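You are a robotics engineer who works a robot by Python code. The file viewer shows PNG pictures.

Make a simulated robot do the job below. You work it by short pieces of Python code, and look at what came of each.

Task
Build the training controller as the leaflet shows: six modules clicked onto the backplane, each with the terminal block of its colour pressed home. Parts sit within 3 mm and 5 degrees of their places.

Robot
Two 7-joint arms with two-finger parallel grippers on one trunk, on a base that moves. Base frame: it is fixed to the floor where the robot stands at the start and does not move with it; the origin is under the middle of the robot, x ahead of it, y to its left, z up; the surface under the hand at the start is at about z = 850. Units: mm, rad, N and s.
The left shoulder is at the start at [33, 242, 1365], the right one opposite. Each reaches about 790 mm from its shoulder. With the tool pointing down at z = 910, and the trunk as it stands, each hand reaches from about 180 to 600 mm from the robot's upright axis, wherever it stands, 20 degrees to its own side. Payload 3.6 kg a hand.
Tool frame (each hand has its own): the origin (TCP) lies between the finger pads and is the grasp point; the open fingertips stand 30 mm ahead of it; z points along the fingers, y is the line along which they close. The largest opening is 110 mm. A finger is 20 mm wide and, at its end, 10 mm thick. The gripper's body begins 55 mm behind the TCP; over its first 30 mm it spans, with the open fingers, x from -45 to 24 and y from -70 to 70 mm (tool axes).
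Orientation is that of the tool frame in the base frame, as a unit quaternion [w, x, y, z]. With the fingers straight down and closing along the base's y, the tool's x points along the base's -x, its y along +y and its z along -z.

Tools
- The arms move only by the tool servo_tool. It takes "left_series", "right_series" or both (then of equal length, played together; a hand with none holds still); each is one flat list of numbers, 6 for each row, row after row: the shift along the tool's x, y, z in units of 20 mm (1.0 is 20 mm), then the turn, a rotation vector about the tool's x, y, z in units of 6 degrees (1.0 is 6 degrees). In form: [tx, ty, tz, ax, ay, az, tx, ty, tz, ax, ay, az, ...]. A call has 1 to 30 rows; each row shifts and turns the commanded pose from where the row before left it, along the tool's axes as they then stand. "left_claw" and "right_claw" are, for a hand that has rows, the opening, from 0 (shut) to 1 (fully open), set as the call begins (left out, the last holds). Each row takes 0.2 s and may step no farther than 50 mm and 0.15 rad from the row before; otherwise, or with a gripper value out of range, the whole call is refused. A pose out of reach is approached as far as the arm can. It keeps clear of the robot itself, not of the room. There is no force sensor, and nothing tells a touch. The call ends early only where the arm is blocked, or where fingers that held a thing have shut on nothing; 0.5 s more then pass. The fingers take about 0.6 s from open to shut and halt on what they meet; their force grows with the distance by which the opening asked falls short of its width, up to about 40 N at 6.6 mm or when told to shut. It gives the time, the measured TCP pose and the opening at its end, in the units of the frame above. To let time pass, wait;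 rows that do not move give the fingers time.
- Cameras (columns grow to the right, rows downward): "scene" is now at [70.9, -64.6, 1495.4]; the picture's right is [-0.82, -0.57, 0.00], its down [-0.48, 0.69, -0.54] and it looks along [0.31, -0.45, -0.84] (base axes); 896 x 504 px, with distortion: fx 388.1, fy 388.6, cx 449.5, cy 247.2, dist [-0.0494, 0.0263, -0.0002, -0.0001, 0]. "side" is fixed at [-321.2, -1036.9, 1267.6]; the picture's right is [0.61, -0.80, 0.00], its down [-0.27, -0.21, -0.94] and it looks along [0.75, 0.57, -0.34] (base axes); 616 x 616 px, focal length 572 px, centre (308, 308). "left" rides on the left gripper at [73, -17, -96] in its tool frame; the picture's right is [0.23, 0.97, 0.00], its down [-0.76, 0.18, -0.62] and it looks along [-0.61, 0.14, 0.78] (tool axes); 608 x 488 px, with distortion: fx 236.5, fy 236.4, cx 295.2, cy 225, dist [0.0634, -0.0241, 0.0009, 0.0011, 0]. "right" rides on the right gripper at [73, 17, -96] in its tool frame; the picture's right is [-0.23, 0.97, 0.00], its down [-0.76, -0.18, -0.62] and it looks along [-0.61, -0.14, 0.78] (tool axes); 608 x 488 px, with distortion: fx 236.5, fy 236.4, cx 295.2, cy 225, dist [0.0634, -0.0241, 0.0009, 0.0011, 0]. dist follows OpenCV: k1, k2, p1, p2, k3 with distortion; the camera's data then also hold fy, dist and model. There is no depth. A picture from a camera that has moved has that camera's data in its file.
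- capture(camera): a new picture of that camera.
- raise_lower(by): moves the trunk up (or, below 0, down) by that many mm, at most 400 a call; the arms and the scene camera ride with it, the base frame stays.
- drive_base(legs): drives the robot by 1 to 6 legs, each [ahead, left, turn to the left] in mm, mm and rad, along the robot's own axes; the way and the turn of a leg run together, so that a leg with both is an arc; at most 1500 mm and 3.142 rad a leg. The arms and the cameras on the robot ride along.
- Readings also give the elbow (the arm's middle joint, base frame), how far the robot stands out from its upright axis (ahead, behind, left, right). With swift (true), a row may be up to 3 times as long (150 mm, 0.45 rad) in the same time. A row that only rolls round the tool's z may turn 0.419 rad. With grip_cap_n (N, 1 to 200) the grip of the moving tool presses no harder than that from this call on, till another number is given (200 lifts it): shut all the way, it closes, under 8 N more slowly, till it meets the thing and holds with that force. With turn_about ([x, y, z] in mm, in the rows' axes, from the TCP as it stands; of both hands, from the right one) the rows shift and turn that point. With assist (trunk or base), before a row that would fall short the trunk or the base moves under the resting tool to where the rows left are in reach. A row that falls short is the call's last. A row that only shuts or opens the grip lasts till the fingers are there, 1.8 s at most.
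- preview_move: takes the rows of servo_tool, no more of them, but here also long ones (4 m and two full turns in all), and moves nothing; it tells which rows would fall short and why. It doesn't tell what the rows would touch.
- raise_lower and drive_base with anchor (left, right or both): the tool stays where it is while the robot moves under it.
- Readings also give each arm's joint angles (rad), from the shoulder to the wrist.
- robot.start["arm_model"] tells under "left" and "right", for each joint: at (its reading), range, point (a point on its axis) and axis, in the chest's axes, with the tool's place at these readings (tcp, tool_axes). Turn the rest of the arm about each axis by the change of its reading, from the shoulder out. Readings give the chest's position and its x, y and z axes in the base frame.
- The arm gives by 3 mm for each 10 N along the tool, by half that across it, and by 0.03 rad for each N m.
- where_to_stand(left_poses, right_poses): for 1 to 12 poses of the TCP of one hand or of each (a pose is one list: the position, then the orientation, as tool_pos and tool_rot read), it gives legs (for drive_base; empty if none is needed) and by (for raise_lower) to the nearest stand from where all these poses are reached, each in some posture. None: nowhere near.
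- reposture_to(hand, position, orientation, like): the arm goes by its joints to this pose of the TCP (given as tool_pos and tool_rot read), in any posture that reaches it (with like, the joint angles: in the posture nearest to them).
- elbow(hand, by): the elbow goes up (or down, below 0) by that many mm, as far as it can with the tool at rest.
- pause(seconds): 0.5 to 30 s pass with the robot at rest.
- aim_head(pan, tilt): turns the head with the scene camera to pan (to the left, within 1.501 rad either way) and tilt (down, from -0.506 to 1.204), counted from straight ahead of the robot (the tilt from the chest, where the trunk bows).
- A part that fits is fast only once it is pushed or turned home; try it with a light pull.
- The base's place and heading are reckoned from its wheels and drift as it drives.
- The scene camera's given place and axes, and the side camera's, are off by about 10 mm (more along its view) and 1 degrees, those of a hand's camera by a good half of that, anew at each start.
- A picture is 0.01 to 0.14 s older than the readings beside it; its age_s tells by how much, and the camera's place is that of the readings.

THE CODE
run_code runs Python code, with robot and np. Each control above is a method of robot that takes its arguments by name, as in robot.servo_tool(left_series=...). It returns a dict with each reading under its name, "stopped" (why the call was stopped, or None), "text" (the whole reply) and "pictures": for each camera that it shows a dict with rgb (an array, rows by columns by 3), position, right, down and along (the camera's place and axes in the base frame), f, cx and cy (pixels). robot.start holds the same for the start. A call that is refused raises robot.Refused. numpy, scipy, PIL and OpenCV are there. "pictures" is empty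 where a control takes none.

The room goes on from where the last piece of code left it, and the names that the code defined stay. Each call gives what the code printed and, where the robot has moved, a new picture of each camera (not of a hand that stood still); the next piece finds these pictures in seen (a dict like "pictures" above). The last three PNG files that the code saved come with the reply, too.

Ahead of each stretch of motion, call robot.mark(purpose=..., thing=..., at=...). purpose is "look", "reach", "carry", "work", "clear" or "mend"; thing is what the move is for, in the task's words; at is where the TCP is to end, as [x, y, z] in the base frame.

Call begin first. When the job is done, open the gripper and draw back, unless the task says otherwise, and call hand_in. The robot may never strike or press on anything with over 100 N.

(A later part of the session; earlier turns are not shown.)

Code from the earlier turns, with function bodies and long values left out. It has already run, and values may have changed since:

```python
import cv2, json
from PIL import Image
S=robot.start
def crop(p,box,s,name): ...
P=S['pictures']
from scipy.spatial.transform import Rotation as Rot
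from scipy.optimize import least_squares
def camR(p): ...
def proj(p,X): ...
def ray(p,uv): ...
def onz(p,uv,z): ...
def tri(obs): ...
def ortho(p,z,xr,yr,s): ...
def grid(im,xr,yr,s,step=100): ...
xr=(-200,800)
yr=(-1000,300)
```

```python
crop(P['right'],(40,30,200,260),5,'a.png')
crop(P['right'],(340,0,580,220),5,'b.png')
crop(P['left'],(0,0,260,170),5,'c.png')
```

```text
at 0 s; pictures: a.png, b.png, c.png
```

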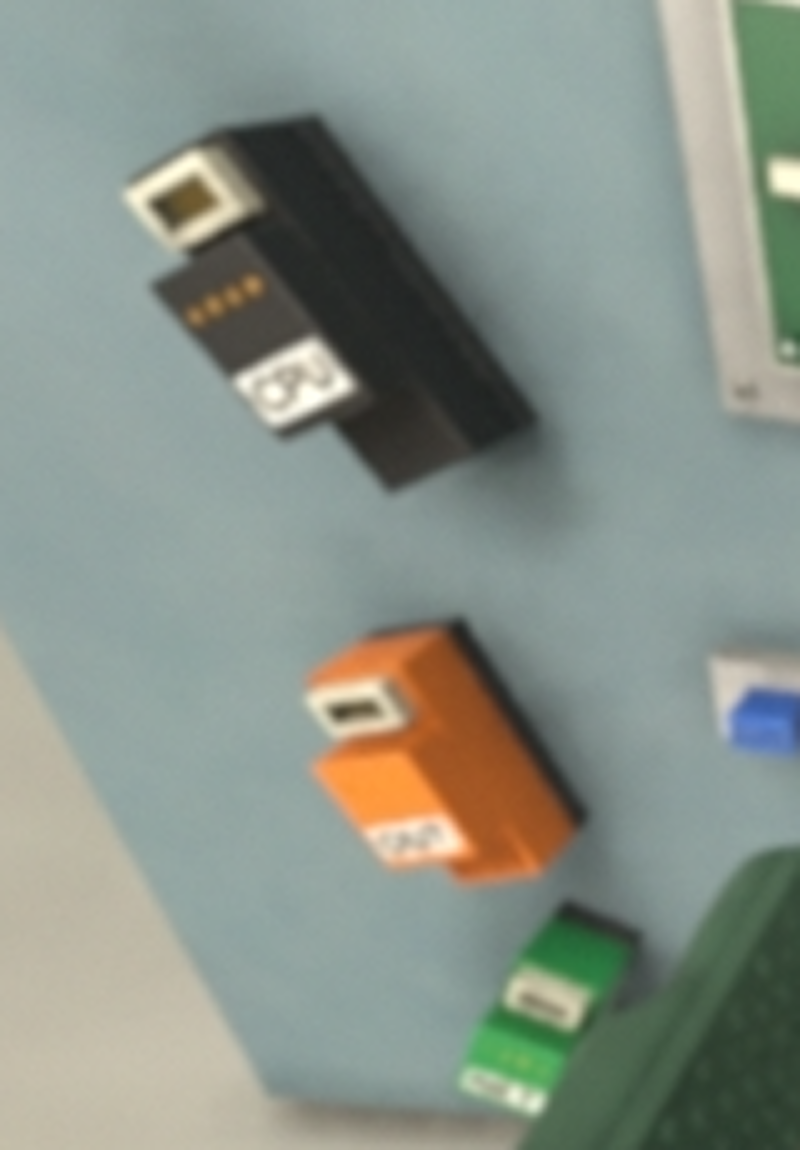

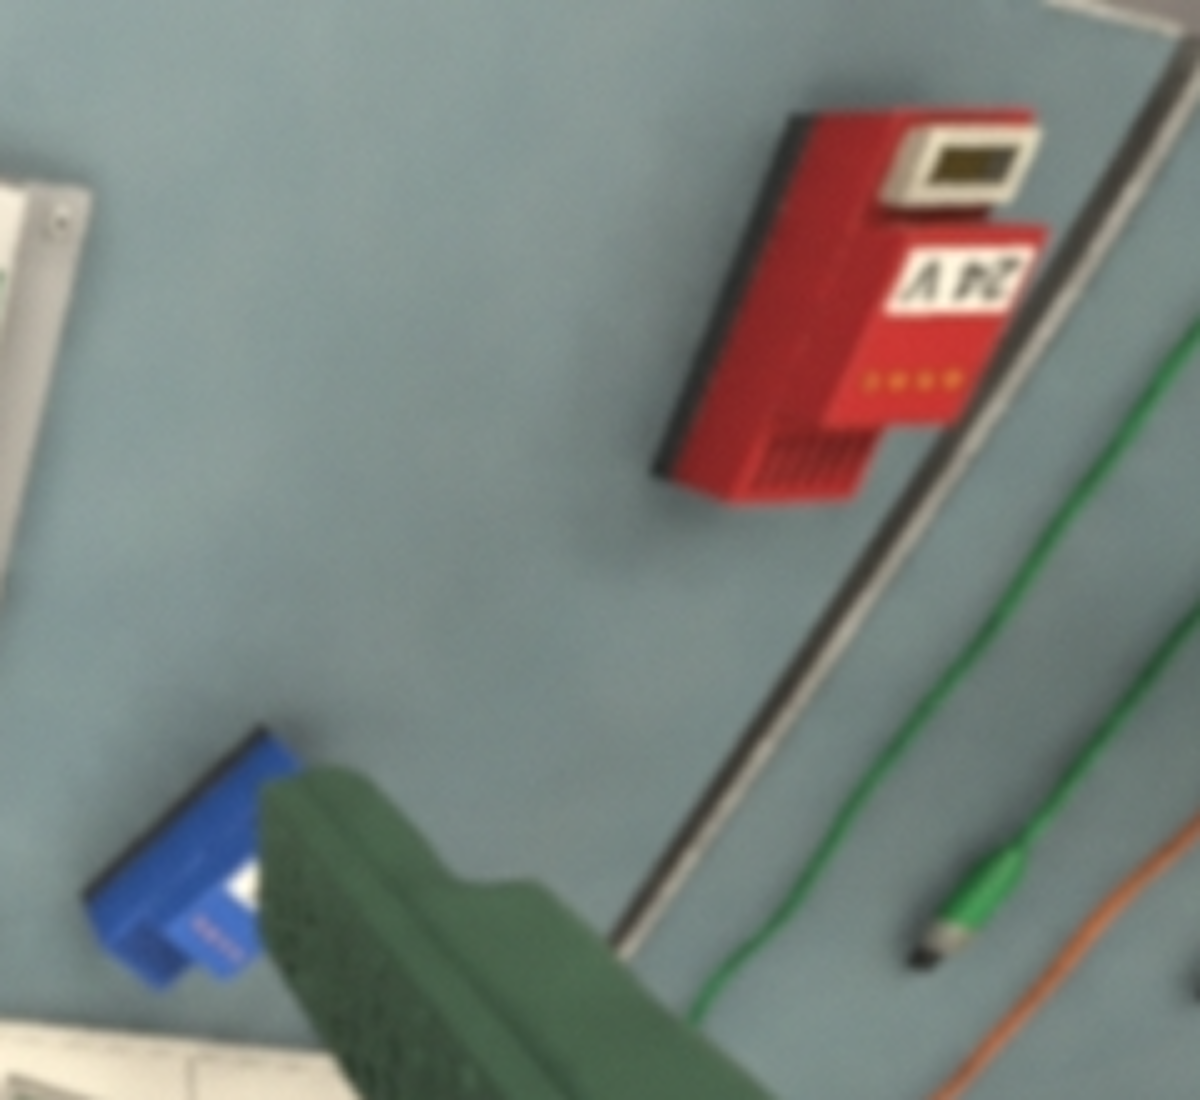

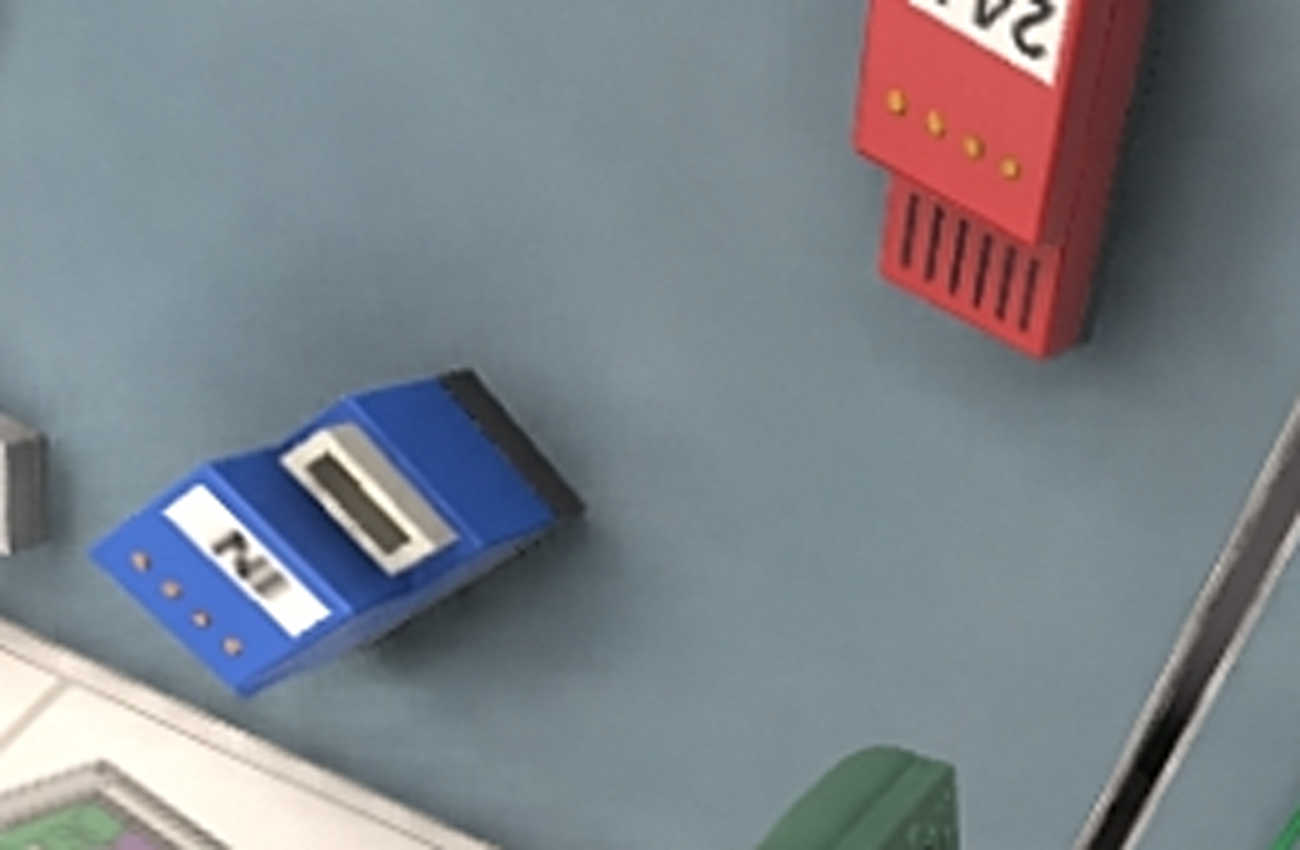

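```python
def px(o,s,X): return np.array(o)+(np.array(X,float)+0.5)/s-0.5
OBS=[]
def add(view,o,s,obj,txt):
    for it in txt.split(';'):
        k,x,y=it.split(); OBS.append((view,obj,k,px(o,s,(float(x),float(y)))))
A=('side',(255,320),5)
add(*A,'purple','B+- 285 958;B++ 419 905;B-- 80 740;T+- 288 787;T++ 420 735;T-- 77 584;H+- 225 643;H++ 359 594;H-+ 257 503;H-- 124 548;C+- 290 738;C++ 400 692;C-+ 360 660;C-- 250 700')
add(*A,'black','B+- 418 572;B++ 542 610;B-+ 679 452;T+- 420 428;T++ 545 460;T-+ 685 318;H+- 465 311;H++ 588 340;H-+ 656 272;H-- 538 247;C+- 440 392;C++ 542 418;C-+ 566 390;C-- 465 365')
add(*A,'orange','B+- 883 422;B++ 997 463;B-+ 1143 345;T+- 893 290;T++ 1008 322;T-+ 1155 215;H+- 943 192;H++ 1058 222;H-+ 1128 171;H-- 1020 141')
add(*A,'green','B++ 1198 302;B-+ 1479 292;T++ 1208 175;T-+ 1495 165;T+- 1165 130;H++ 1290 103;H-+ 1430 98;H-- 1385 57;H+- 1247 61')
A=('side',(115,260),5)
add(*A,'red','B++ 118 279;B-+ 319 230;B+- 80 258;T-+ 312 128;T+- 70 158;H+- 119 92;H-+ 252 88')
add(*A,'blue','B++ 612 255;B-+ 835 256;T++ 610 155;T-+ 835 155;H++ 665 105;H-+ 778 105')
add(*A,'bp','P-+ 376 417;P-- 708 745;P+- 1100 625;S-- 716 714;S+- 1063 612;K1 633 353;K2 560 415;K3 695 432;K4 684 489;K5 858 500;K6 824 570')
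add('right',(150,0),4,'bp','P-- 75 24;P-+ 834 152;P++ 745 532;P+- 141 449;S-- 97 60;S-+ 808 177;S++ 731 514;S+- 155 433;K1 680 405;K2 607 255;K3 501 346;K4 405 261;K5 311 380;K6 204 264')
A=('right',(40,30),5)
add(*A,'black','B+- 318 114;B-- 540 422;T-+ 390 492;T-- 474 452;H++ 150 285;H+- 245 236;H-+ 282 440;H-- 372 400;C++ 122 190;C-+ 172 252')
add(*A,'orange','B+- 462 618;B-- 586 820;H++ 312 765;T-+ 458 885;T-- 540 875')
add(*A,'green','B++ 565 902;B+- 640 932')
A=('right',(340,0),5)
add(*A,'red','B++ 792 115;B-+ 650 474;T-+ 728 505;T-- 855 497;H-+ 824 429;H-- 957 421;H+- 1049 227;H++ 902 230;T+- 1033 110;C+- 1042 126;C++ 922 127;C-+ 893 205;C-- 1008 203')
add(*A,'blue','B++ 262 724;B-+ 82 897;T-- 160 992;H-- 225 981;H-+ 163 932')
A=('left',(0,0),5)
add(*A,'red','H-+ 853 147;H-- 1037 243;T-+ 879 271;T-- 1043 360;B-- 1090 338')
add(*A,'blue','B++ 470 368;B+- 587 510;T++ 350 396;H++ 208 462;H+- 353 613;H-- 245 698;H-+ 89 553;C++ 325 429;C-+ 280 461;C-- 392 576;C+- 438 546')
A=('scene',(280,60),4)
add(*A,'blue','B+- 187 811;B++ 263 807;H+- 157 697;H++ 236 692;H-- 163 620;H-+ 238 614')
add(*A,'red','T-- 66 1082;T-+ 136 1027')
add(*A,'orange','B-- 816 240;B+- 940 298;B++ 972 265')
add(*A,'green','B+- 742 192;B++ 797 188')
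add(*A,'black','B-- 964 410;T-- 975 352;H-+ 1046 294')
add(*A,'bp','P++ 472 707;P+- 889 471;S++ 490 707;S+- 886 483;K1 595 712;K4 820 649;K5 826 559;K6 921 567')
par={};sig={}
def setp(k,v,s): par[k]=float(v);sig[k]=s
for k,v in dict(L=95,W=35,H=45,hl=46,Ht=65,ca=35,cl=16,cw=28,Hc=54,pu=125,pv=250,su=108,sv=232,pitch=36,kz=20).items(): setp(k,v,20)
setp('zt',860,30)
for i in range(1,7): setp('k%d'%i,0,50)
for k,v in dict(red=(360,-100,170),blue=(490,-280,135),purple=(150,-690,-110),black=(260,-690,187),orange=(400,-755,177),green=(520,-790,135),bp=(285,-450,-20)).items():
    for n,x in zip(('x','y','yaw'),v): setp(k+'.'+n,x,100)
for c in P:
    h=c in('left','right')
    for i in range(3): setp(f'{c}.t{i}',0,4 if h else (8 if i<2 else 14)); setp(f'{c}.r{i}',0,0.4 if h else 0.7)
def Rz(d):
    c,s=np.cos(np.radians(d)),np.sin(np.radians(d)); return np.array([[c,-s,0],[s,c,0],[0,0,1]])
def corr(p,c,q):
    R=camR(p); R2=R@Rot.from_rotvec(np.radians([q[f'{c}.r{i}'] for i in range(3)])).as_matrix()
    d=dict(p); d['position']=p['position']+R@[q[f'{c}.t{i}'] for i in range(3)]
    d['right'],d['down'],d['along']=R2.T; return d
def pt(obj,k,q):
    if k[0]=='K': i=int(k[1]); l=[q['k%d'%i],(3.5-i)*q['pitch'],q['kz']]
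    else:
        a=1 if k[1]=='+' else -1;b=1 if k[2]=='+' else -1
        l={'B':[a*q['L']/2,b*q['W']/2,0],'T':[a*q['L']/2,b*q['W']/2,q['H']],'H':[a*q['hl']/2,b*q['W']/2,q['Ht']],'C':[q['ca']+a*q['cl']/2,b*q['cw']/2,q['Hc']],'P':[a*q['pu']/2,b*q['pv']/2,3],'S':[a*q['su']/2,b*q['sv']/2,4]}[k[0]]
    return Rz(q[obj+'.yaw'])@l+[q[obj+'.x'],q[obj+'.y'],q['zt']]
keys=list(par)
def res(x):
    q=dict(zip(keys,x)); C={c:corr(P[c],c,q) for c in P}
    return np.r_[np.concatenate([(proj(C[v],pt(o,k,q))-uv)/0.4 for v,o,k,uv in OBS]),[(q[k]-par[k])/sig[k] for k in keys]]
r=least_squares(res,[par[k] for k in keys],loss='soft_l1')
q0=dict(zip(keys,r.x)); sd=np.sqrt(np.diag(np.linalg.inv(r.jac.T@r.jac)))
print('rms',np.sqrt(np.mean(r.fun[:2*len(OBS)]**2))*0.4)
print('; '.join(f'{k} {v:.1f}±{s:.1f}' for k,v,s in zip(keys,r.x,sd)))
```

```text
rms 0.4132410492646552
L 88.2±0.9; W 34.0±0.4; H 42.0±0.5; hl 42.2±0.5; Ht 63.6±0.7; ca 33.3±0.4; cl 15.3±0.3; cw 27.3±0.4; Hc 51.2±0.6; pu 129.7±1.4; pv 259.2±2.7; su 115.1±1.3; sv 244.4±2.6; pitch 35.7±0.4; kz 23.2±0.4; zt 858.3±4.8; k1 15.3±0.5; k2 -27.9±0.6; k3 4.4±0.5; k4 -17.1±0.5; k5 25.1±0.5; k6 -6.4±0.5; red.x 346.7±3.3; red.y -118.0±3.1; red.yaw 168.4±0.4; blue.x 478.8±3.8; blue.y -285.0±3.1; blue.yaw 128.3±0.4; purple.x 96.0±4.0; purple.y -702.6±5.2; purple.yaw -109.7±0.4; black.x 246.7±3.5; black.y -687.4±5.2; black.yaw 187.5±0.4; orange.x 384.8±3.8; orange.y -755.4±5.9; orange.yaw 176.2±0.4; green.x 506.5±4.4; green.y -797.4±6.5; green.yaw 132.1±0.7; bp.x 284.5±3.1; bp.y -456.2±3.5; bp.yaw -20.8±0.3; scene.t0 7.8±4.3; scene.r0 -0.5±0.2; scene.t1 3.6±3.7; scene.r1 -0.4±0.3; scene.t2 16.3±4.6; scene.r2 0.7±0.2; right.t0 0.9±3.2; right.r0 -0.1±0.2; right.t1 1.9±3.0; right.r1 -0.4±0.2; right.t2 0.9±3.0; right.r2 0.3±0.2; left.t0 0.5±3.4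; left.r0 0.1±0.3; left.t1 0.2±3.2; left.r1 -0.1±0.3; left.t2 -1.9±3.2; left.r2 -0.1±0.3; side.t0 1.3±5.3; side.r0 -0.4±0.1; side.t1 2.1±4.3; side.r1 -0.9±0.3; side.t2 8.1±9.7; side.r2 -0.2±0.1
at 0 s; pictures: none, as the robot has not moved
```

```python
def Rdown(xdir):
    c,s=np.cos(np.radians(xdir)),np.sin(np.radians(xdir))
    x=np.array([c,s,0]);z=np.array([0,0,-1.]);return np.array([x,np.cross(z,x),z]).T
def quat(R):
    x,y,z,w=Rot.from_matrix(R).as_quat(); return [float(w),float(x),float(y),float(z)]
def q2R(q): return Rot.from_quat([q[1],q[2],q[3],q[0]]).as_matrix()
def pose(p,xd): return [float(a) for a in p]+quat(Rdown(xd))
def mp(n,z=906): return [q0[n+'.x'],q0[n+'.y'],z]
for nm,L,R_ in [('green',None,[pose(mp('green'),42)]),('green2',None,[pose(mp('green'),222)]),
  ('all',[pose(mp('red'),-102),pose(mp('blue'),-142),pose(mp('bp',920),-111)],[pose(mp('green'),42),pose(mp('purple'),160),pose(mp('black'),97),pose(mp('orange'),86),pose(mp('bp',920),-111)])]:
    kw={'right_poses':R_}
    if L: kw['left_poses']=L
    try: print(nm,robot.where_to_stand(**kw)['text'])
    except robot.Refused as e: print(nm,e)
C0={c:corr(P[c],c,q0) for c in P}
U=Rz(q0['bp.yaw'])
for n,uv in dict(corner=(322,571),edgeL=(108,305),back=(612,384),backL=(440,313),leafR=(381,344),leafL=(271,281),foot=(460,323)).items():
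    print(n,onz(C0['side'],uv,858)@U)
for n,uv in dict(leg1=(174,608),leg0=(101,447)).items(): print(n,onz(C0['side'],uv,0)@U)
print('leaf top R',tri([(C0['side'],(457,186)),(C0['scene'],(380.5,7))])[0]@U)
print('leaf top L',tri([(C0['side'],(324,162.5)),(C0['scene'],(149.5,88.5))])[0]@U)
for n,a,b in [('black',(958,208),(688,757)),('blue',(1365,440),(172,708))]:
    X,e=tri([(C0['side'],px((115,260),5,a)),(C0['right'],px((150,0),4,b))]);print(n,X,X@U,e)
```

```text
green legs: [[75.0, -225.0, 0.0]]
by: -200.0
green2 legs: [[75.0, -225.0, 0.0]]
by: -200.0
all legs: [[0.0, -450.0, 0.0]]
by: 0.0
corner [ 290.25 -739.41  858.  ]
edgeL [288.7   82.25 858.  ]
back [ 850.71 -661.57  858.  ]
backL [ 839.32 -308.22  858.  ]
leafR [ 647.21 -366.72  858.  ]
leafL [650.41  50.54 858.  ]
foot [ 834.55 -367.2   858.  ]
leg1 [351.54  74.72   0.  ]
leg0 [352.05 931.56   0.  ]
leaf top R [ 789.03 -373.2  1117.76]
leaf top L [ 786.92   39.25 1119.31]
black [ 478.8 -402.1  897.1] [ 590.42 -205.77  897.1 ] [array([-1.  ,  0.48]), array([-0.5 ,  0.98])]
blue [ 397.47 -629.71  894.64] [ 595.25 -447.43  894.64] [array([-0.1 ,  0.07]), array([-0.04,  0.09])]
at 0 s; pictures: scene, side
```

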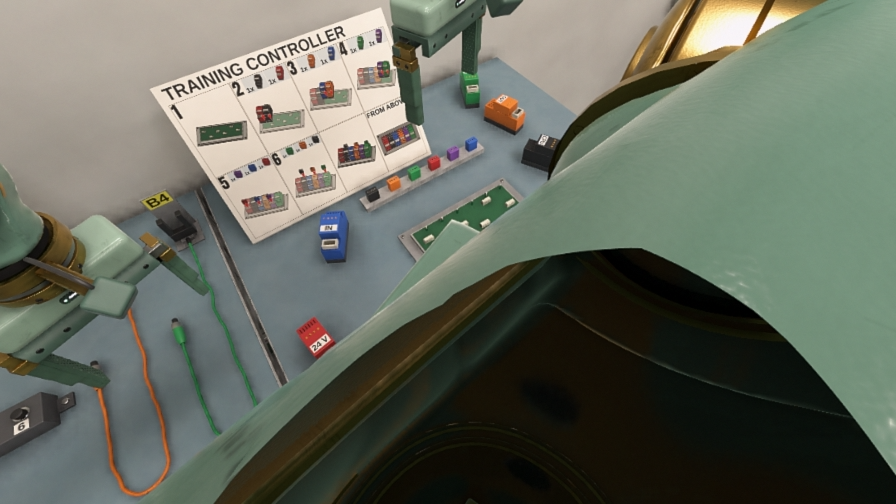

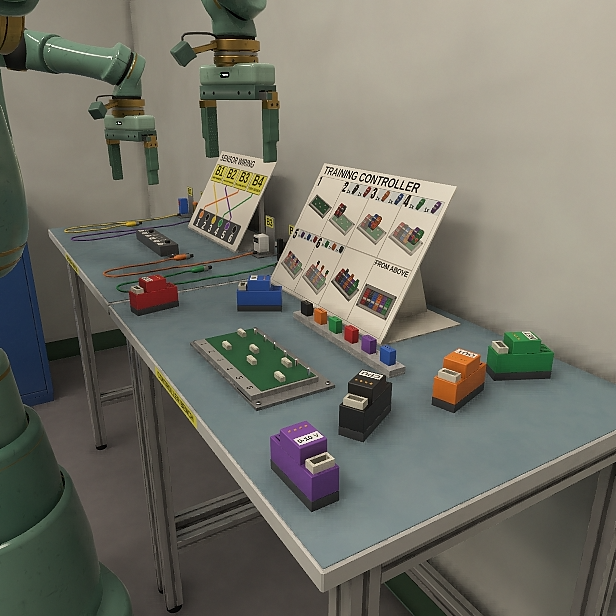

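```python
AM={h:{k:np.array(v,float) for k,v in S['arm_model'][h].items()} for h in('left','right')}
def rod(a,t):
    a=a/np.linalg.norm(a);K=np.array([[0,-a[2],a[1]],[a[2],0,-a[0]],[-a[1],a[0],0]]);return np.eye(3)+np.sin(t)*K+(1-np.cos(t))*K@K
def fk(h,q,ch):
    m=AM[h];R=ch[1].copy();t=ch[0].copy();pts=[];ax=[]
    for i in range(7):
        pts.append(R@m['point'][i]+t);ax.append(R@m['axis'][i])
        Ri=rod(m['axis'][i],q[i]-m['at'][i]);t=t+R@(m['point'][i]-Ri@m['point'][i]);R=R@Ri
    return R@m['tcp']+t,R@m['tool_axes'].T,np.array(pts),np.array(ax)
def chest(r): return np.array(r['chest position'],float),np.array(r['chest axes'],float).T
def ik(h,p,R,q,ch,it=60,w0=0.02):
    q=np.array(q,float);lo,hi=AM[h]['range'].T;mid=(lo+hi)/2
    for k in range(it):
        pp,RR,pts,ax=fk(h,q,ch)
        e=np.r_[(p-pp)/300,Rot.from_matrix(R@RR.T).as_rotvec()]
        if np.linalg.norm(e)<1e-3 and k>2: break
        J=np.r_[np.cross(ax,pp-pts).T/300,ax.T]
        Ji=J.T@np.linalg.inv(J@J.T+1e-3*np.eye(6))
        g=-((q-mid)/((hi-lo)/2))**5
        dq=Ji@e+(np.eye(7)-Ji@J)@g*w0*(k<20)
        dq*=min(1,0.3/max(1e-9,abs(dq).max()))
        q=np.clip(q+dq,lo,hi)
    return q,np.linalg.norm(e)
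ch0=chest(S)
for h in AM:
    for e in (0.035,0.3,0.6,1.0,2.0,2.5):
        qq=AM[h]['at'].copy();qq[3]=e;_,_,pts,_=fk(h,qq,ch0);print(h,e,round(np.linalg.norm(pts[5]-pts[1])),end='; ')
    print()
def stand(u,v,hd,dz):
    o=U@[u,v,0];return o+Rz(hd)@ch0[0]+[0,0,dz],Rz(hd)@ch0[1]
T={'left':dict(red=mp('red'),blue=mp('blue'),s1=U@[435,-236,920],rk1=U@[592,-205,905],rk6=U@[592,-450,905]),
   'right':dict(black=mp('black'),orange=mp('orange'),purple=mp('purple'),purpleUp=mp('purple',1020),green=mp('green'),s2=U@[435,-272,920],s6up=U@[435,-416,1030],rk1=U@[592,-205,905])}
for st in [(110,-340,-20.8,-150),(110,-340,-10,-150),(110,-340,0,-100),(110,-340,0,-150),(100,-360,0,-150),(120,-360,0,-80)]:
    ch=stand(*st);print(st,(U@[st[0],st[1],0]))
    for h in T:
        sh=ch[1]@AM[h]['point'][1]+ch[0]
        print('   ',h,{k:round(np.linalg.norm(np.array(p)+[0,0,190]-sh)) for k,p in T[h].items()})
```

```text
left 0.035 601; left 0.3 602; left 0.6 591; left 1.0 555; left 2.0 374; left 2.5 246; 
right 0.035 601; right 0.3 602; right 0.6 590; right 1.0 555; right 2.0 374; right 2.5 246; 
(110, -340, -20.8, -150) [ -17.97 -356.9     0.  ]
    left {'red': 277, 'blue': 424, 's1': 340, 'rk1': 478, 'rk6': 584}
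    right {'black': 354, 'orange': 500, 'purple': 234, 'purpleUp': 202, 'green': 626, 's2': 439, 's6up': 336, 'rk1': 599}
(110, -340, -10, -150) [ -17.97 -356.9     0.  ]
    left {'red': 315, 'blue': 468, 's1': 381, 'rk1': 522, 'rk6': 621}
    right {'black': 312, 'orange': 457, 'purple': 200, 'purpleUp': 161, 'green': 582, 's2': 403, 's6up': 293, 'rk1': 559}
(110, -340, 0, -100) [ -17.97 -356.9     0.  ]
    left {'red': 373, 'blue': 523, 's1': 432, 'rk1': 573, 'rk6': 663}
    right {'black': 301, 'orange': 437, 'purple': 215, 'purpleUp': 143, 'green': 557, 's2': 384, 's6up': 255, 'rk1': 534}
(110, -340, 0, -150) [ -17.97 -356.9     0.  ]
    left {'red': 353, 'blue': 509, 's1': 417, 'rk1': 561, 'rk6': 652}
    right {'black': 276, 'orange': 420, 'purple': 178, 'purpleUp': 133, 'green': 544, 's2': 367, 's6up': 251, 'rk1': 520}
(100, -360, 0, -150) [ -34.42 -372.04    0.  ]
    left {'red': 369, 'blue': 519, 's1': 420, 'rk1': 567, 'rk6': 650}
    right {'black': 286, 'orange': 429, 'purple': 178, 'purpleUp': 133, 'green': 554, 's2': 388, 's6up': 270, 'rk1': 541}
(120, -360, 0, -80) [ -15.72 -379.15    0.  ]
    left {'red': 381, 'blue': 521, 's1': 426, 'rk1': 567, 'rk6': 650}
    right {'black': 305, 'orange': 436, 'purple': 221, 'purpleUp': 137, 'green': 554, 's2': 402, 's6up': 263, 'rk1': 547}
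at 0 s; pictures: none, as the robot has not moved
```

```python
crop(P['side'],(0,0,310,616),2,'a.png')
crop(P['side'],(70,0,310,200),5,'b.png')
c=C0['side'];o=c['position']
for uv in [(4,100),(12,140),(22,180),(28,215),(27,240),(20,260),(2,277),(3,348),(18,380),(28,418),(45,430),(62,470),(80,490),(100,560),(130,605)]:
    d=ray(c,uv)[0];t=((np.array([3,2])-o[:2])@d[:2])/(d[:2]@d[:2]);X=o+t*d;print(uv,X@U,round(np.hypot(X[0]-3,X[1]-2)))
```

```text
(4, 100) [ 156.44   -9.13 1256.39] 155
(12, 140) [ 157.74   -9.43 1195.67] 156
(22, 180) [ 162.02  -10.42 1131.84] 160
(28, 215) [ 161.84  -10.37 1073.52] 160
(27, 240) [ 153.7    -8.52 1030.95] 152
(20, 260) [137.61  -5.24 997.06] 136
(2, 277) [105.59  -0.21 970.26] 104
(3, 348) [ 85.22   1.98 840.25] 83
(18, 380) [ 98.47   0.65 773.19] 96
(28, 418) [102.29   0.2  691.91] 100
(45, 430) [126.68  -3.3  659.45] 125
(62, 470) [143.1   -6.3  563.15] 141
(80, 490) [168.8  -12.07 508.26] 167
(100, 560) [183.97 -16.09 321.42] 183
(130, 605) [228.92 -30.86 180.8 ] 229
at 0 s; pictures: a.png, b.png
```

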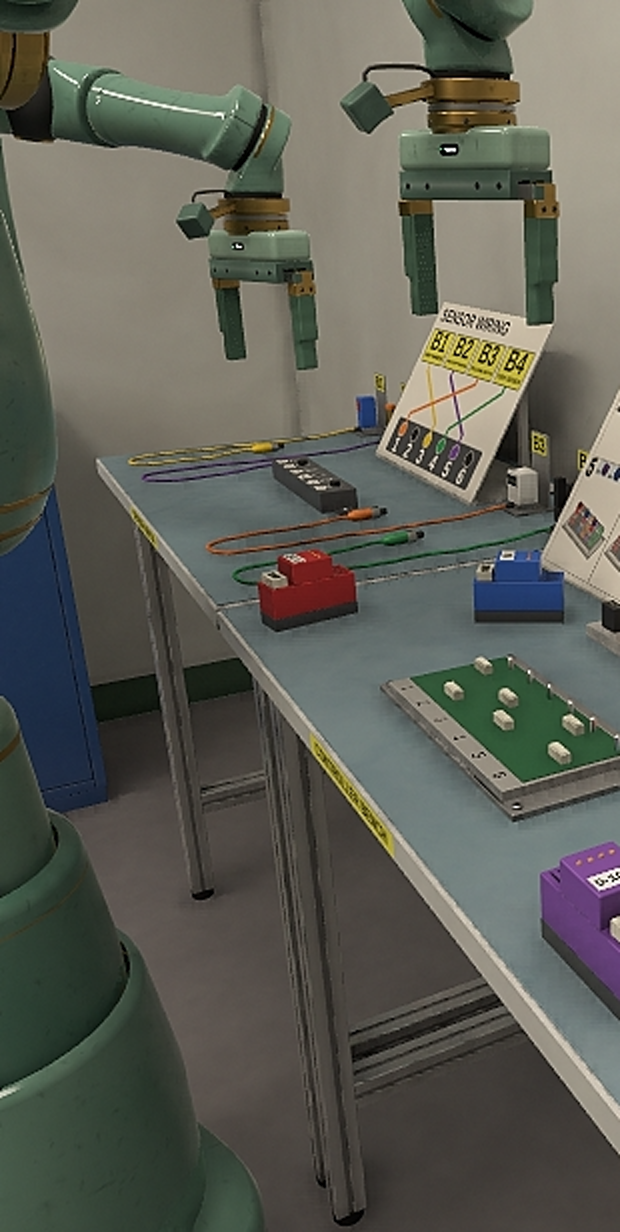

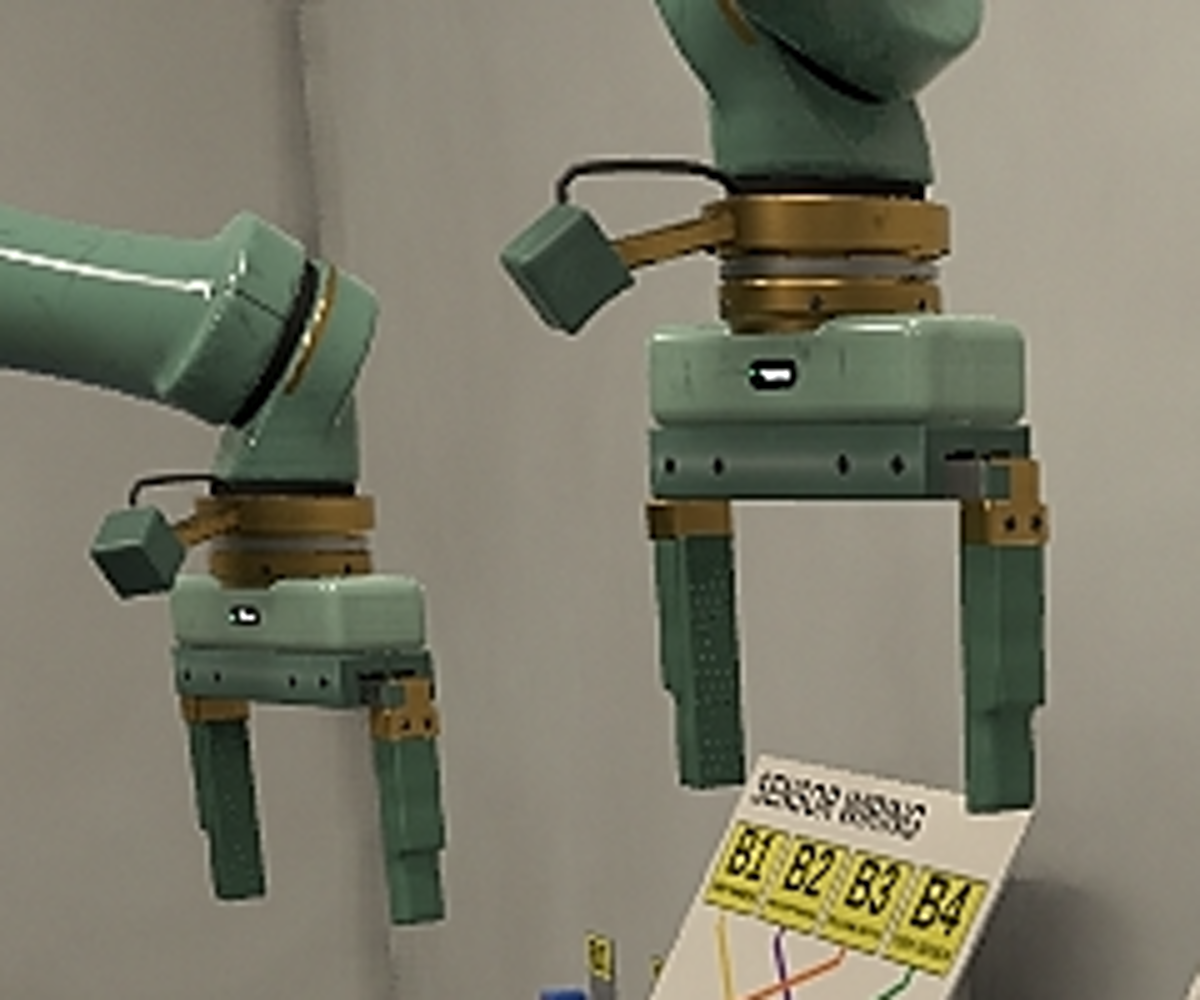

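```python
def track(h,q,p0,a0,p1,a1,ch,n=25):
    worst=0
    for s in np.linspace(0,1,n)[1:]:
        q,e=ik(h,np.array(p0)*(1-s)+np.array(p1)*s,Rdown(a0*(1-s)+a1*s),q,ch);worst=max(worst,e)
    return q,worst
st=(115,-315,-5);ch=stand(*st,0);o=U@[st[0],st[1],0];print(o)
def run(h,seq):
    q=AM[h]['at'].copy();p=fk(h,q,ch)[0];a=180+st[2]
    for n,p1,a1,dz in seq:
        p1=np.array(p1)-[0,0,dz]
        q,w=track(h,q,p,a,p1,a1,ch);p,a=p1,a1
        print(h,n,a1,q,'err %.3f'%w,'elbow',fk(h,q,ch)[2][3]@U+[0,0,dz])
    print()
sl=lambda i,z=920,du=7:U@[428+du,-326+(3.5-i)*36,z]
run('left',[('red',mp('red'),258,0),('s1',sl(1),249,0),('blue',mp('blue'),218,0),('s3',sl(3),249,0),('rk1',U@[592,-205,910],159,-120),('t2',sl(2,960,40),159,-120),('rk3',U@[592,-302,910],159,-120),('t6',sl(6,960,40),159,-120)])
run('right',[('black',mp('black'),97,0),('s2',sl(2),-111,0),('orange',mp('orange'),86,0),('s4',sl(4),-111,0),('purple',mp('purple'),-20,0),('s5',sl(5),-111,0),('green',mp('green'),42,-120),('s6',sl(6),-111,-120),('rk4',U@[592,-350,910],-201,-120)])
run('right',[('black',mp('black'),-83,0),('s2',sl(2),69,0),('orange',mp('orange'),-94,0),('s4',sl(4),69,0),('purple',mp('purple'),160,0),('s5',sl(5),69,0),('green',mp('green'),42,-120),('s6',sl(6),-111,-120),('rk4',U@[592,-350,910],159,-120),('t1',sl(1,960,-26),159,-120),('t5',sl(5,960,-26),159,-120)])
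run('right',[('black',mp('black'),97,0),('s2',sl(2),249,0),('orange',mp('orange'),86,0),('s4',sl(4),249,0),('purple',mp('purple'),340,0),('s5',sl(5),249,0),('green',mp('green'),42,-120),('s6',sl(6),249,-120)])
```

```text
[  -4.41 -335.31    0.  ]
left red 258 [ 1.1   0.88 -1.87  1.88  1.33 -1.24  3.  ] err 0.000 elbow [ 200.88  192.48 1251.8 ]
left s1 249 [ 0.34 -0.04 -0.85  1.57  1.01 -2.25  2.98] err 0.012 elbow [ 195.73  -77.14 1073.86]
left blue 218 [ 0.68  0.09 -0.78  1.11  1.1  -1.88  1.98] err 0.000 elbow [ 274.28   -9.99 1127.54]
left s3 249 [ 0.3  -0.25 -0.86  1.4   0.82 -2.2   2.96] err 0.000 elbow [ 199.09 -142.36 1083.5 ]
left rk1 159 [ 0.94 -0.13 -0.88  1.05  1.37 -2.19  1.33] err 0.000 elbow [ 339.9   -65.75 1070.17]
left t2 159 [ 1.07  0.04 -1.31  1.67  1.89 -2.31  2.06] err 0.000 elbow [ 346.62  -15.91 1090.82]
left rk3 159 [ 1.15 -0.32 -1.28  0.76  1.56 -1.86  1.34] err 0.000 elbow [ 365.7  -123.31 1126.38]
left t6 159 [ 1.19 -0.4  -1.49  1.21  1.81 -2.04  1.98] err 0.000 elbow [ 365.09 -145.71 1136.9 ]

right black 97 [-1.15  2.57  0.09  2.03 -2.7   0.41  0.21] err 0.406 elbow [ 502.57 -630.58 1436.73]
right s2 -111 [-1.15  2.57  1.04  2.12 -2.46  1.45  3.  ] err 1.173 elbow [ 503.2  -610.73 1454.67]
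right orange 86 [-1.15  2.57  0.16  1.49 -0.91  0.35 -1.39] err 1.067 elbow [ 502.98 -628.81 1437.33]
right s4 -111 [-1.15  2.57  0.93  2.19 -2.51  1.39  3.  ] err 1.051 elbow [ 503.73 -612.17 1451.73]
right purple -20 [-1.15  1.92  0.13  2.32 -2.86  0.83  1.77] err 1.008 elbow [ 399.   -789.47 1379.11]
right s5 -111 [-1.15  2.57  0.86  2.22 -2.54  1.35  3.  ] err 1.003 elbow [ 503.97 -613.21 1450.  ]
right green 42 [-1.15  2.57  0.3   0.99 -0.79  0.98 -1.16] err 0.858 elbow [ 503.69 -625.05 1319.05]
right s6 -111 [-1.15  2.45  0.82  2.37 -2.29  1.25  3.  ] err 0.404 elbow [ 495.1  -648.07 1321.9 ]
right rk4 -201 [-1.15  2.54  1.76  2.21 -2.86  2.71  3.  ] err 1.535 elbow [ 495.14 -618.05 1352.56]

right black -83 [-1.15  2.45  0.2   2.04 -2.54  0.52  3.  ] err 0.445 elbow [ 493.08 -660.17 1430.25]
right s2 69 [-1.15  2.57  0.75  2.04 -2.31  0.91  0.55] err 1.018 elbow [ 504.24 -615.12 1447.35]
right orange -94 [-1.15  2.57  0.15  1.49 -0.91  0.35  1.75] err 0.977 elbow [ 502.97 -628.83 1437.33]
right s4 69 [-1.15  2.57  0.62  2.11 -2.41  0.86  0.57] err 0.817 elbow [ 504.34 -617.5  1444.68]
right purple 160 [-1.15  1.91  0.13  2.32 -2.86  0.83 -1.38] err 0.794 elbow [ 398.79 -789.63 1379.  ]
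right s5 69 [-1.15  2.57  0.55  2.14 -2.47  0.82  0.58] err 0.723 elbow [ 504.31 -619.08 1443.2 ]
right green 42 [-1.15  2.57  0.3   0.99 -0.79  0.98 -1.16] err 0.669 elbow [ 503.69 -625.05 1319.05]
right s6 -111 [-1.15  2.45  0.82  2.37 -2.29  1.25  3.  ] err 0.404 elbow [ 495.1  -648.07 1321.9 ]
right rk4 159 [-1.15  2.57  0.74  1.71 -1.65  0.96 -1.99] err 0.388 elbow [ 504.24 -615.19 1327.26]
right t1 159 [-1.15  2.57  1.09  2.16 -2.    1.24 -1.25] err 0.690 elbow [ 502.96 -610.26 1335.82]
right t5 159 [-1.15  2.57  0.83  2.43 -2.15  1.15 -1.27] err 0.668 elbow [ 504.06 -613.73 1329.22]

right black 97 [-1.15  2.57  0.09  2.03 -2.7   0.41  0.21] err 0.406 elbow [ 502.57 -630.58 1436.73]
right s2 249 [-1.15  2.57  0.75  2.04 -2.31  0.91 -2.59] err 1.018 elbow [ 504.24 -615.12 1447.35]
right orange 86 [-1.15  2.57  0.15  1.49 -0.91  0.35 -1.39] err 0.976 elbow [ 502.97 -628.83 1437.33]
right s4 249 [-1.15  2.57  0.62  2.11 -2.41  0.86 -2.58] err 0.817 elbow [ 504.34 -617.5  1444.68]
right purple 340 [-1.15  2.57 -0.21  2.51 -2.86  1.2  -3.  ] err 1.448 elbow [ 500.12 -638.94 1435.42]
right s5 249 [-1.15  2.57  0.55  2.14 -2.46  0.82 -2.56] err 1.310 elbow [ 504.31 -619.08 1443.2 ]
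right green 42 [-1.15  2.57  0.3   0.99 -0.79  0.98 -1.16] err 0.669 elbow [ 503.69 -625.05 1319.05]
right s6 249 [-1.15  2.57  0.61  2.34 -2.2   0.95 -2.88] err 0.339 elbow [ 504.34 -617.87 1324.32]
at 0 s; pictures: none, as the robot has not moved
```

```python
def run2(h,q,seq):
    n,p,a,dz=seq[0];q,e=ik(h,np.array(p),Rdown(a),q,ch,200)
    for n,p1,a1,dz in seq:
        p1=np.array(p1)-[0,0,dz]
        q,w=track(h,q,p,a,p1,a1,ch);p,a=p1,a1
        print(h,n,a1,q,'err %.3f'%w,'elbow',fk(h,q,ch)[2][3]@U+[0,0,dz])
    print()
rng=np.random.default_rng(0)
lo,hi=AM['right']['range'].T
sol=[]
for i in range(60):
    q,e=ik('right',np.array(mp('black')),Rdown(97),rng.uniform(lo,hi),ch,100)
    if e<2e-3 and q[1]<1.4: sol.append(q)
for q in sorted(sol,key=lambda q:(q[5]>0,q[1])): print(q,fk('right',q,ch)[2][3]@U)
```

```text
[ 0.07 -0.4   0.67  1.99  0.42 -2.18  1.36] [ 215.88 -428.1  1071.83]
[ 0.07 -0.4   0.67  1.99  0.42 -2.18  1.36] [ 215.89 -428.1  1071.83]
[ 0.07 -0.4   0.67  1.99  0.42 -2.18  1.36] [ 215.89 -428.1  1071.83]
[ 0.07 -0.4   0.67  1.99  0.42 -2.18  1.36] [ 215.89 -428.1  1071.83]
[ 1.55 -0.32  2.57  1.99 -0.72 -0.83 -0.41] [ 477.23 -377.19 1324.4 ]
[ 1.55 -0.32  2.57  1.99 -0.72 -0.83 -0.41] [ 477.23 -377.19 1324.4 ]
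[-0.1  -0.11  0.38  1.99  0.78 -2.3   1.79] [ 190.85 -518.81 1052.99]
[-0.15  0.04  0.26  1.99  0.92 -2.29  1.96] [ 188.64 -564.89 1053.62]
[-0.15  0.06  0.25  1.99  0.94 -2.29  1.99] [ 188.84 -571.47 1054.23]
[-0.17  0.67 -0.21  1.99  1.21 -1.94  2.4 ] [ 241.77 -725.61 1115.37]
[ 1.52  0.99 -2.51  1.99  1.15 -0.83  2.9 ] [ 455.73 -731.11 1324.9 ]
[ 1.5   1.   -2.48  1.99  1.16 -0.85  2.89] [ 453.17 -733.83 1322.61]
[ 1.39  1.07 -2.33  1.99  1.19 -0.93  2.84] [ 438.55 -747.48 1309.1 ]
[ 1.32  1.09 -2.24  1.99  1.2  -0.98  2.81] [ 430.74 -753.65 1301.83]
[ 0.93  1.17 -1.75  1.99  1.23 -1.16  2.73] [ 395.23 -773.51 1268.35]
[ 0.64  1.17 -1.4   1.99  1.25 -1.28  2.68] [ 371.68 -780.21 1245.69]
[ 1.49 -0.4   2.47  1.99  1.95  0.94  2.35] [ 461.7  -358.45 1308.  ]
[ 1.49 -0.4   2.47  1.99  1.95  0.94  2.35] [ 461.7  -358.45 1307.98]
[ 0.05 -0.37  0.63  1.99  2.06  2.2   3.  ] [ 211.23 -438.55 1068.07]
[ 1.55 -0.32  2.57  1.99  1.99  0.83  2.29] [ 477.22 -377.16 1324.43]
[ 1.55 -0.32  2.57  1.99  1.99  0.83  2.29] [ 477.22 -377.17 1324.43]
[-0.11 -0.09  0.36  1.99  2.27  2.3  -3.  ] [ 190.09 -525.53 1052.68]
[-0.14  0.02  0.28  1.99  2.37  2.3  -2.87] [ 188.51 -558.81 1053.18]
[ 1.55  0.96 -2.57  1.99 -2.42  0.8  -0.63] [ 461.62 -724.49 1330.3 ]
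[ 1.55  0.96 -2.57  1.99 -2.42  0.8  -0.63] [ 461.62 -724.49 1330.3 ]
[ 1.55  0.96 -2.57  1.99 -2.42  0.8  -0.63] [ 461.61 -724.51 1330.28]
[ 1.55  0.96 -2.56  1.99 -2.42  0.8  -0.63] [ 461.3  -724.88 1330.06]
[ 1.55  0.96 -2.56  1.99 -2.42  0.8  -0.63] [ 461.25 -724.93 1329.96]
[ 0.03  0.98 -0.6   1.99 -2.86  1.63 -1.57] [ 301.05 -772.2  1176.2 ]
[ 0.03  0.98 -0.6   1.99 -2.86  1.63 -1.57] [ 301.05 -772.2  1176.2 ]
[ 0.03  0.98 -0.6   1.99 -2.86  1.63 -1.57] [ 301.06 -772.2  1176.21]
[ 0.2   1.08 -0.86  1.99 -2.75  1.49 -1.41] [ 329.07 -780.67 1204.29]
[ 0.38  1.13 -1.09  1.99 -2.68  1.39 -1.3 ] [ 349.04 -782.3  1223.75]
at 0 s; pictures: none, as the robot has not moved
```

```python
run2('right',[-0.17,0.67,-0.21,1.99,1.21,-1.94,2.4],[('black',mp('black'),97,0),('s2',sl(2),249,0),('s2up',sl(2,1000),249,0),('orange',mp('orange'),86,0),('s4',sl(4),249,0),('purpleUp',mp('purple',960),340,0),('purple',mp('purple'),340,0),('s5',sl(5),249,0),('green',mp('green'),402,-120),('s6',sl(6),249,-120),('rk4',U@[592,-350,910],159,-120),('t1',sl(1,960,-26),159,-120),('t5',sl(5,960,-26),159,-120),('rk1',U@[592,-205,910],159,-120),('t2',sl(2,960,40),159,-120),('t6',sl(6,960,40),159,-120)])
run('left',[('red',mp('red'),78,0),('s1',sl(1),69,0),('blue',mp('blue'),38,0),('s3',sl(3),69,0),('rk1',U@[592,-205,910],159,-120),('t2',sl(2,960,40),159,-120),('rk3',U@[592,-302,910],159,-120),('t6',sl(6,960,40),159,-120)])
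```

```text
right black 97 [-0.17  0.65 -0.2   1.99  1.21 -1.95  2.4 ] err 0.000 elbow [ 239.82 -723.07 1113.27]
right s2 249 [ 0.5   0.27 -1.11  1.74  1.26 -2.11  0.56] err 0.000 elbow [ 372.54 -554.22 1096.54]
right s2up 249 [ 0.76  0.34 -1.24  1.93  1.63 -2.26  0.89] err 0.000 elbow [ 432.75 -557.65 1143.72]
right orange 86 [ 0.54  0.84 -0.8   1.4   1.44 -1.6   2.39] err 0.000 elbow [ 391.93 -714.84 1178.85]
right s4 249 [ 0.63  0.56 -1.31  1.93  1.32 -1.88  0.57] err 0.000 elbow [ 407.22 -630.67 1138.1 ]
right purpleUp 340 [ 0.4   1.58 -1.5   2.43  0.85 -1.09 -1.37] err 0.000 elbow [ 307.16 -836.27 1342.52]
right purple 340 [ 0.32  1.44 -1.49  2.26  0.75 -1.03 -1.36] err 0.000 elbow [ 315.49 -826.97 1299.52]
right s5 249 [ 0.54  0.66 -1.23  2.    1.29 -1.88  0.51] err 0.000 elbow [ 388.77 -664.18 1139.03]
right green 402 [ 1.01  0.64 -0.78  0.9   1.57 -1.9  -3.  ] err 0.278 elbow [ 477.62 -640.39 1114.14]
right s6 249 [ 0.83  0.87 -1.26  2.34  1.71 -2.07  0.77] err 0.084 elbow [ 430.35 -704.92 1094.23]
right rk4 159 [ 1.08  0.59 -1.3   1.66  1.75 -1.91  1.9 ] err 0.000 elbow [ 484.48 -618.44 1113.02]
right t1 159 [ 1.31  0.25 -1.61  2.02  1.89 -1.94  2.68] err 0.000 elbow [ 509.4  -504.78 1153.15]
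right t5 159 [ 1.36  0.73 -1.73  2.43  1.78 -1.82  2.57] err 0.000 elbow [ 496.32 -652.1  1179.25]
right rk1 159 [ 1.29  0.16 -1.55  1.21  1.81 -1.72  1.88] err 0.000 elbow [ 503.06 -476.27 1147.92]
right t2 159 [ 1.41  0.42 -1.67  1.97  1.89 -1.78  2.4 ] err 0.000 elbow [ 518.7  -554.93 1184.24]
right t6 159 [ 1.39  0.91 -1.7   2.3   1.81 -1.73  2.23] err 0.000 elbow [ 474.77 -701.72 1195.96]

left red 78 [ 0.99  0.9  -1.72  1.88  1.33 -1.32 -0.17] err 0.000 elbow [ 186.54  191.59 1236.35]
left s1 69 [ 0.99  0.17 -1.68  1.57  1.45 -1.65  0.14] err 0.000 elbow [ 316.6    18.45 1181.33]
left blue 38 [ 1.02  0.25 -1.5   1.11  1.52 -1.5  -1.04] err 0.000 elbow [ 316.66   44.32 1196.84]
left s3 69 [ 0.91 -0.04 -1.63  1.4   1.42 -1.74  0.19] err 0.000 elbow [ 319.1   -48.21 1164.1 ]
left rk1 159 [ 1.19 -0.01 -1.37  1.05  1.7  -1.85  1.34] err 0.000 elbow [ 365.37  -26.47 1124.49]
left t2 159 [ 1.3   0.07 -1.55  1.67  1.9  -1.95  1.95] err 0.000 elbow [ 369.61    0.28 1150.89]
left rk3 159 [ 1.23 -0.31 -1.46  0.76  1.71 -1.76  1.33] err 0.000 elbow [ 372.67 -117.75 1142.23]
left t6 159 [ 1.28 -0.39 -1.57  1.21  1.87 -1.93  1.95] err 0.000 elbow [ 372.35 -142.81 1156.09]
at 0 s; pictures: none, as the robot has not moved
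```

```python
robot.mark(purpose='reach',thing='modules and backplane on the controller bench',at=[404,-377,1121])
r=robot.drive_base(legs=[[3,-337,-0.087]]);print(r['text'])
robot.mark(purpose='look',thing='leaflet, backplane and modules',at=list(r['left_tool_pos']))
r=robot.aim_head(pan=-0.28,tilt=1.0);print(r['text'])
last=r
```

```text
t: 3.2
left_tool_pos: [396.2, -374.8, 1122.1]
left_tool_rot: [-0.001, 0.044, 0.999, 0.0]
left_grip_width: 110.1
left_joint angles: [1.599, 0.188, -1.73, 1.623, 2.072, -1.693, 1.951]
left_elbow: [356.0, -92.1, 1362.1]
right_tool_pos: [260.7, -771.3, 1199.6]
right_tool_rot: [0.0, 0.045, 0.999, -0.001]
right_grip_width: 109.9
right_joint angles: [0.016, 1.979, -0.14, 2.185, -1.724, 1.438, -3.011]
right_elbow: [3.0, -863.3, 1483.0]
trunk travel left (down, up): [-479.0, 284.0]
robot x, y, heading: [-11.7, -326.6, -0.091]
stands out: [468.0, 290.0, 329.0, 607.0]
chest position: [0.3, -333.4, 1365.4]
chest axes: [[0.9954, -0.0895, -0.0353], [0.0896, 0.996, 0.0008], [0.0351, -0.0039, 0.9994]]
head pan, tilt: [-0.969, 0.998]
t: 4.6
left_tool_pos: [396.9, -374.7, 1122.2]
left_tool_rot: [-0.001, 0.044, 0.999, 0.0]
left_grip_width: 110.1
left_joint angles: [1.599, 0.188, -1.73, 1.623, 2.072, -1.693, 1.951]
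left_elbow: [356.0, -92.1, 1362.1]
right_tool_pos: [261.2, -771.7, 1200.5]
right_tool_rot: [0.0, 0.045, 0.999, -0.001]
right_grip_width: 109.9
right_joint angles: [0.016, 1.979, -0.14, 2.185, -1.724, 1.438, -3.011]
right_elbow: [3.0, -863.3, 1483.0]
trunk travel left (down, up): [-479.0, 284.0]
robot x, y, heading: [-11.6, -326.4, -0.091]
stands out: [468.0, 290.0, 330.0, 606.0]
chest position: [-0.4, -332.0, 1365.7]
chest axes: [[0.9954, -0.0894, -0.0353], [0.0895, 0.996, 0.0002], [0.0351, -0.0034, 0.9994]]
head pan, tilt: [-0.278, 1.0]
at 5 s; pictures: scene, right, left, side
```

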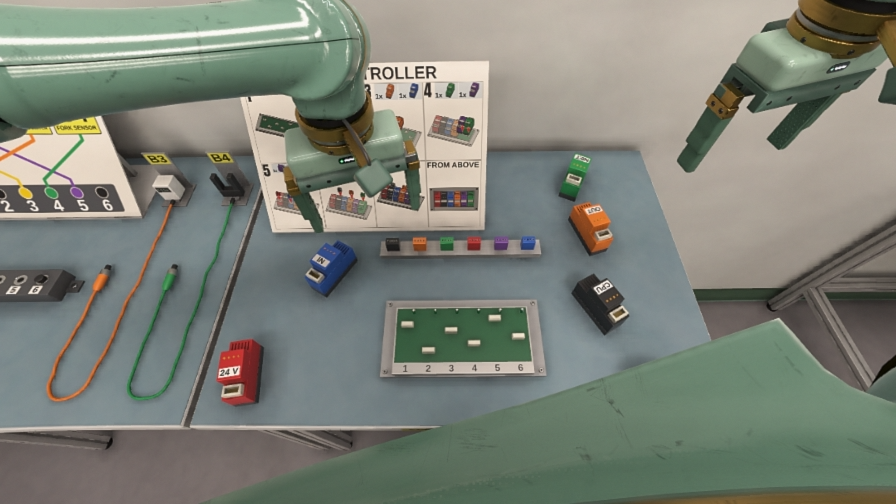

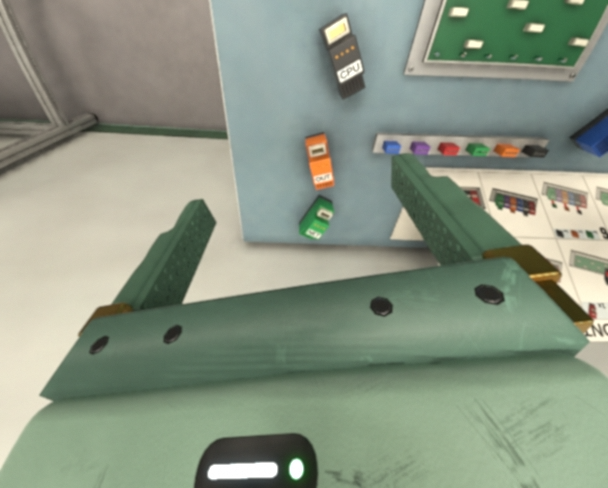

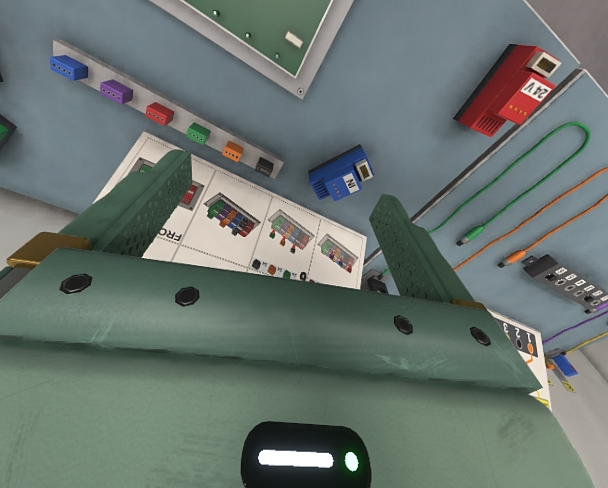

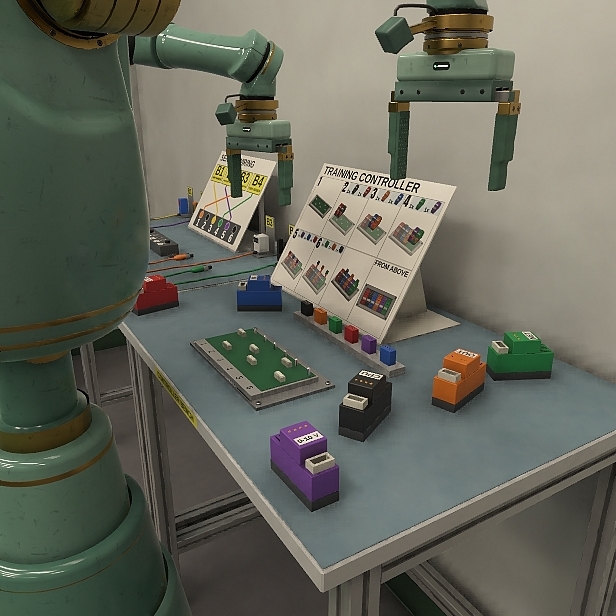

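```python
P1=dict(seen)
crop(P1['scene'],(370,225,560,385),7,'a.png')
crop(P1['left'],(40,0,380,210),4.5,'b.png')
im=np.ascontiguousarray(P1['left']['rgb'][160:300,170:380][::-1,::-1])
a=cv2.resize(im,None,fx=6,fy=6,interpolation=cv2.INTER_CUBIC)
b=cv2.resize(P1['scene']['rgb'][80:220,420:490],None,fx=6,fy=6,interpolation=cv2.INTER_CUBIC)
Image.fromarray(np.hstack([a,b])).save('c.png')
c1=robot.capture(camera='left');print(c1['text']);print({a:b for a,b in c1['pictures']['left'].items() if a!='rgb'})
print(P1['left']['position'],np.std(c1['pictures']['left']['rgb'].astype(float)-P1['left']['rgb']))
```

```text
taken
{'position': array([ 323.6, -384.1, 1218.3]), 'right': array([-0.14,  0.99,  0.  ]), 'down': array([0.77, 0.11, 0.62]), 'along': array([ 0.62,  0.09, -0.78]), 'f': 236.5, 'cx': 295.2, 'cy': 225.0, 'fy': 236.4, 'dist': array([ 0.06, -0.02,  0.  ,  0.  ,  0.  ]), 'model': 'radial', 'age_s': 0.028}
[ 323.6 -384.1 1218.3] 2.7552160472112095
at 5 s; pictures: a.png, b.png, c.png
```

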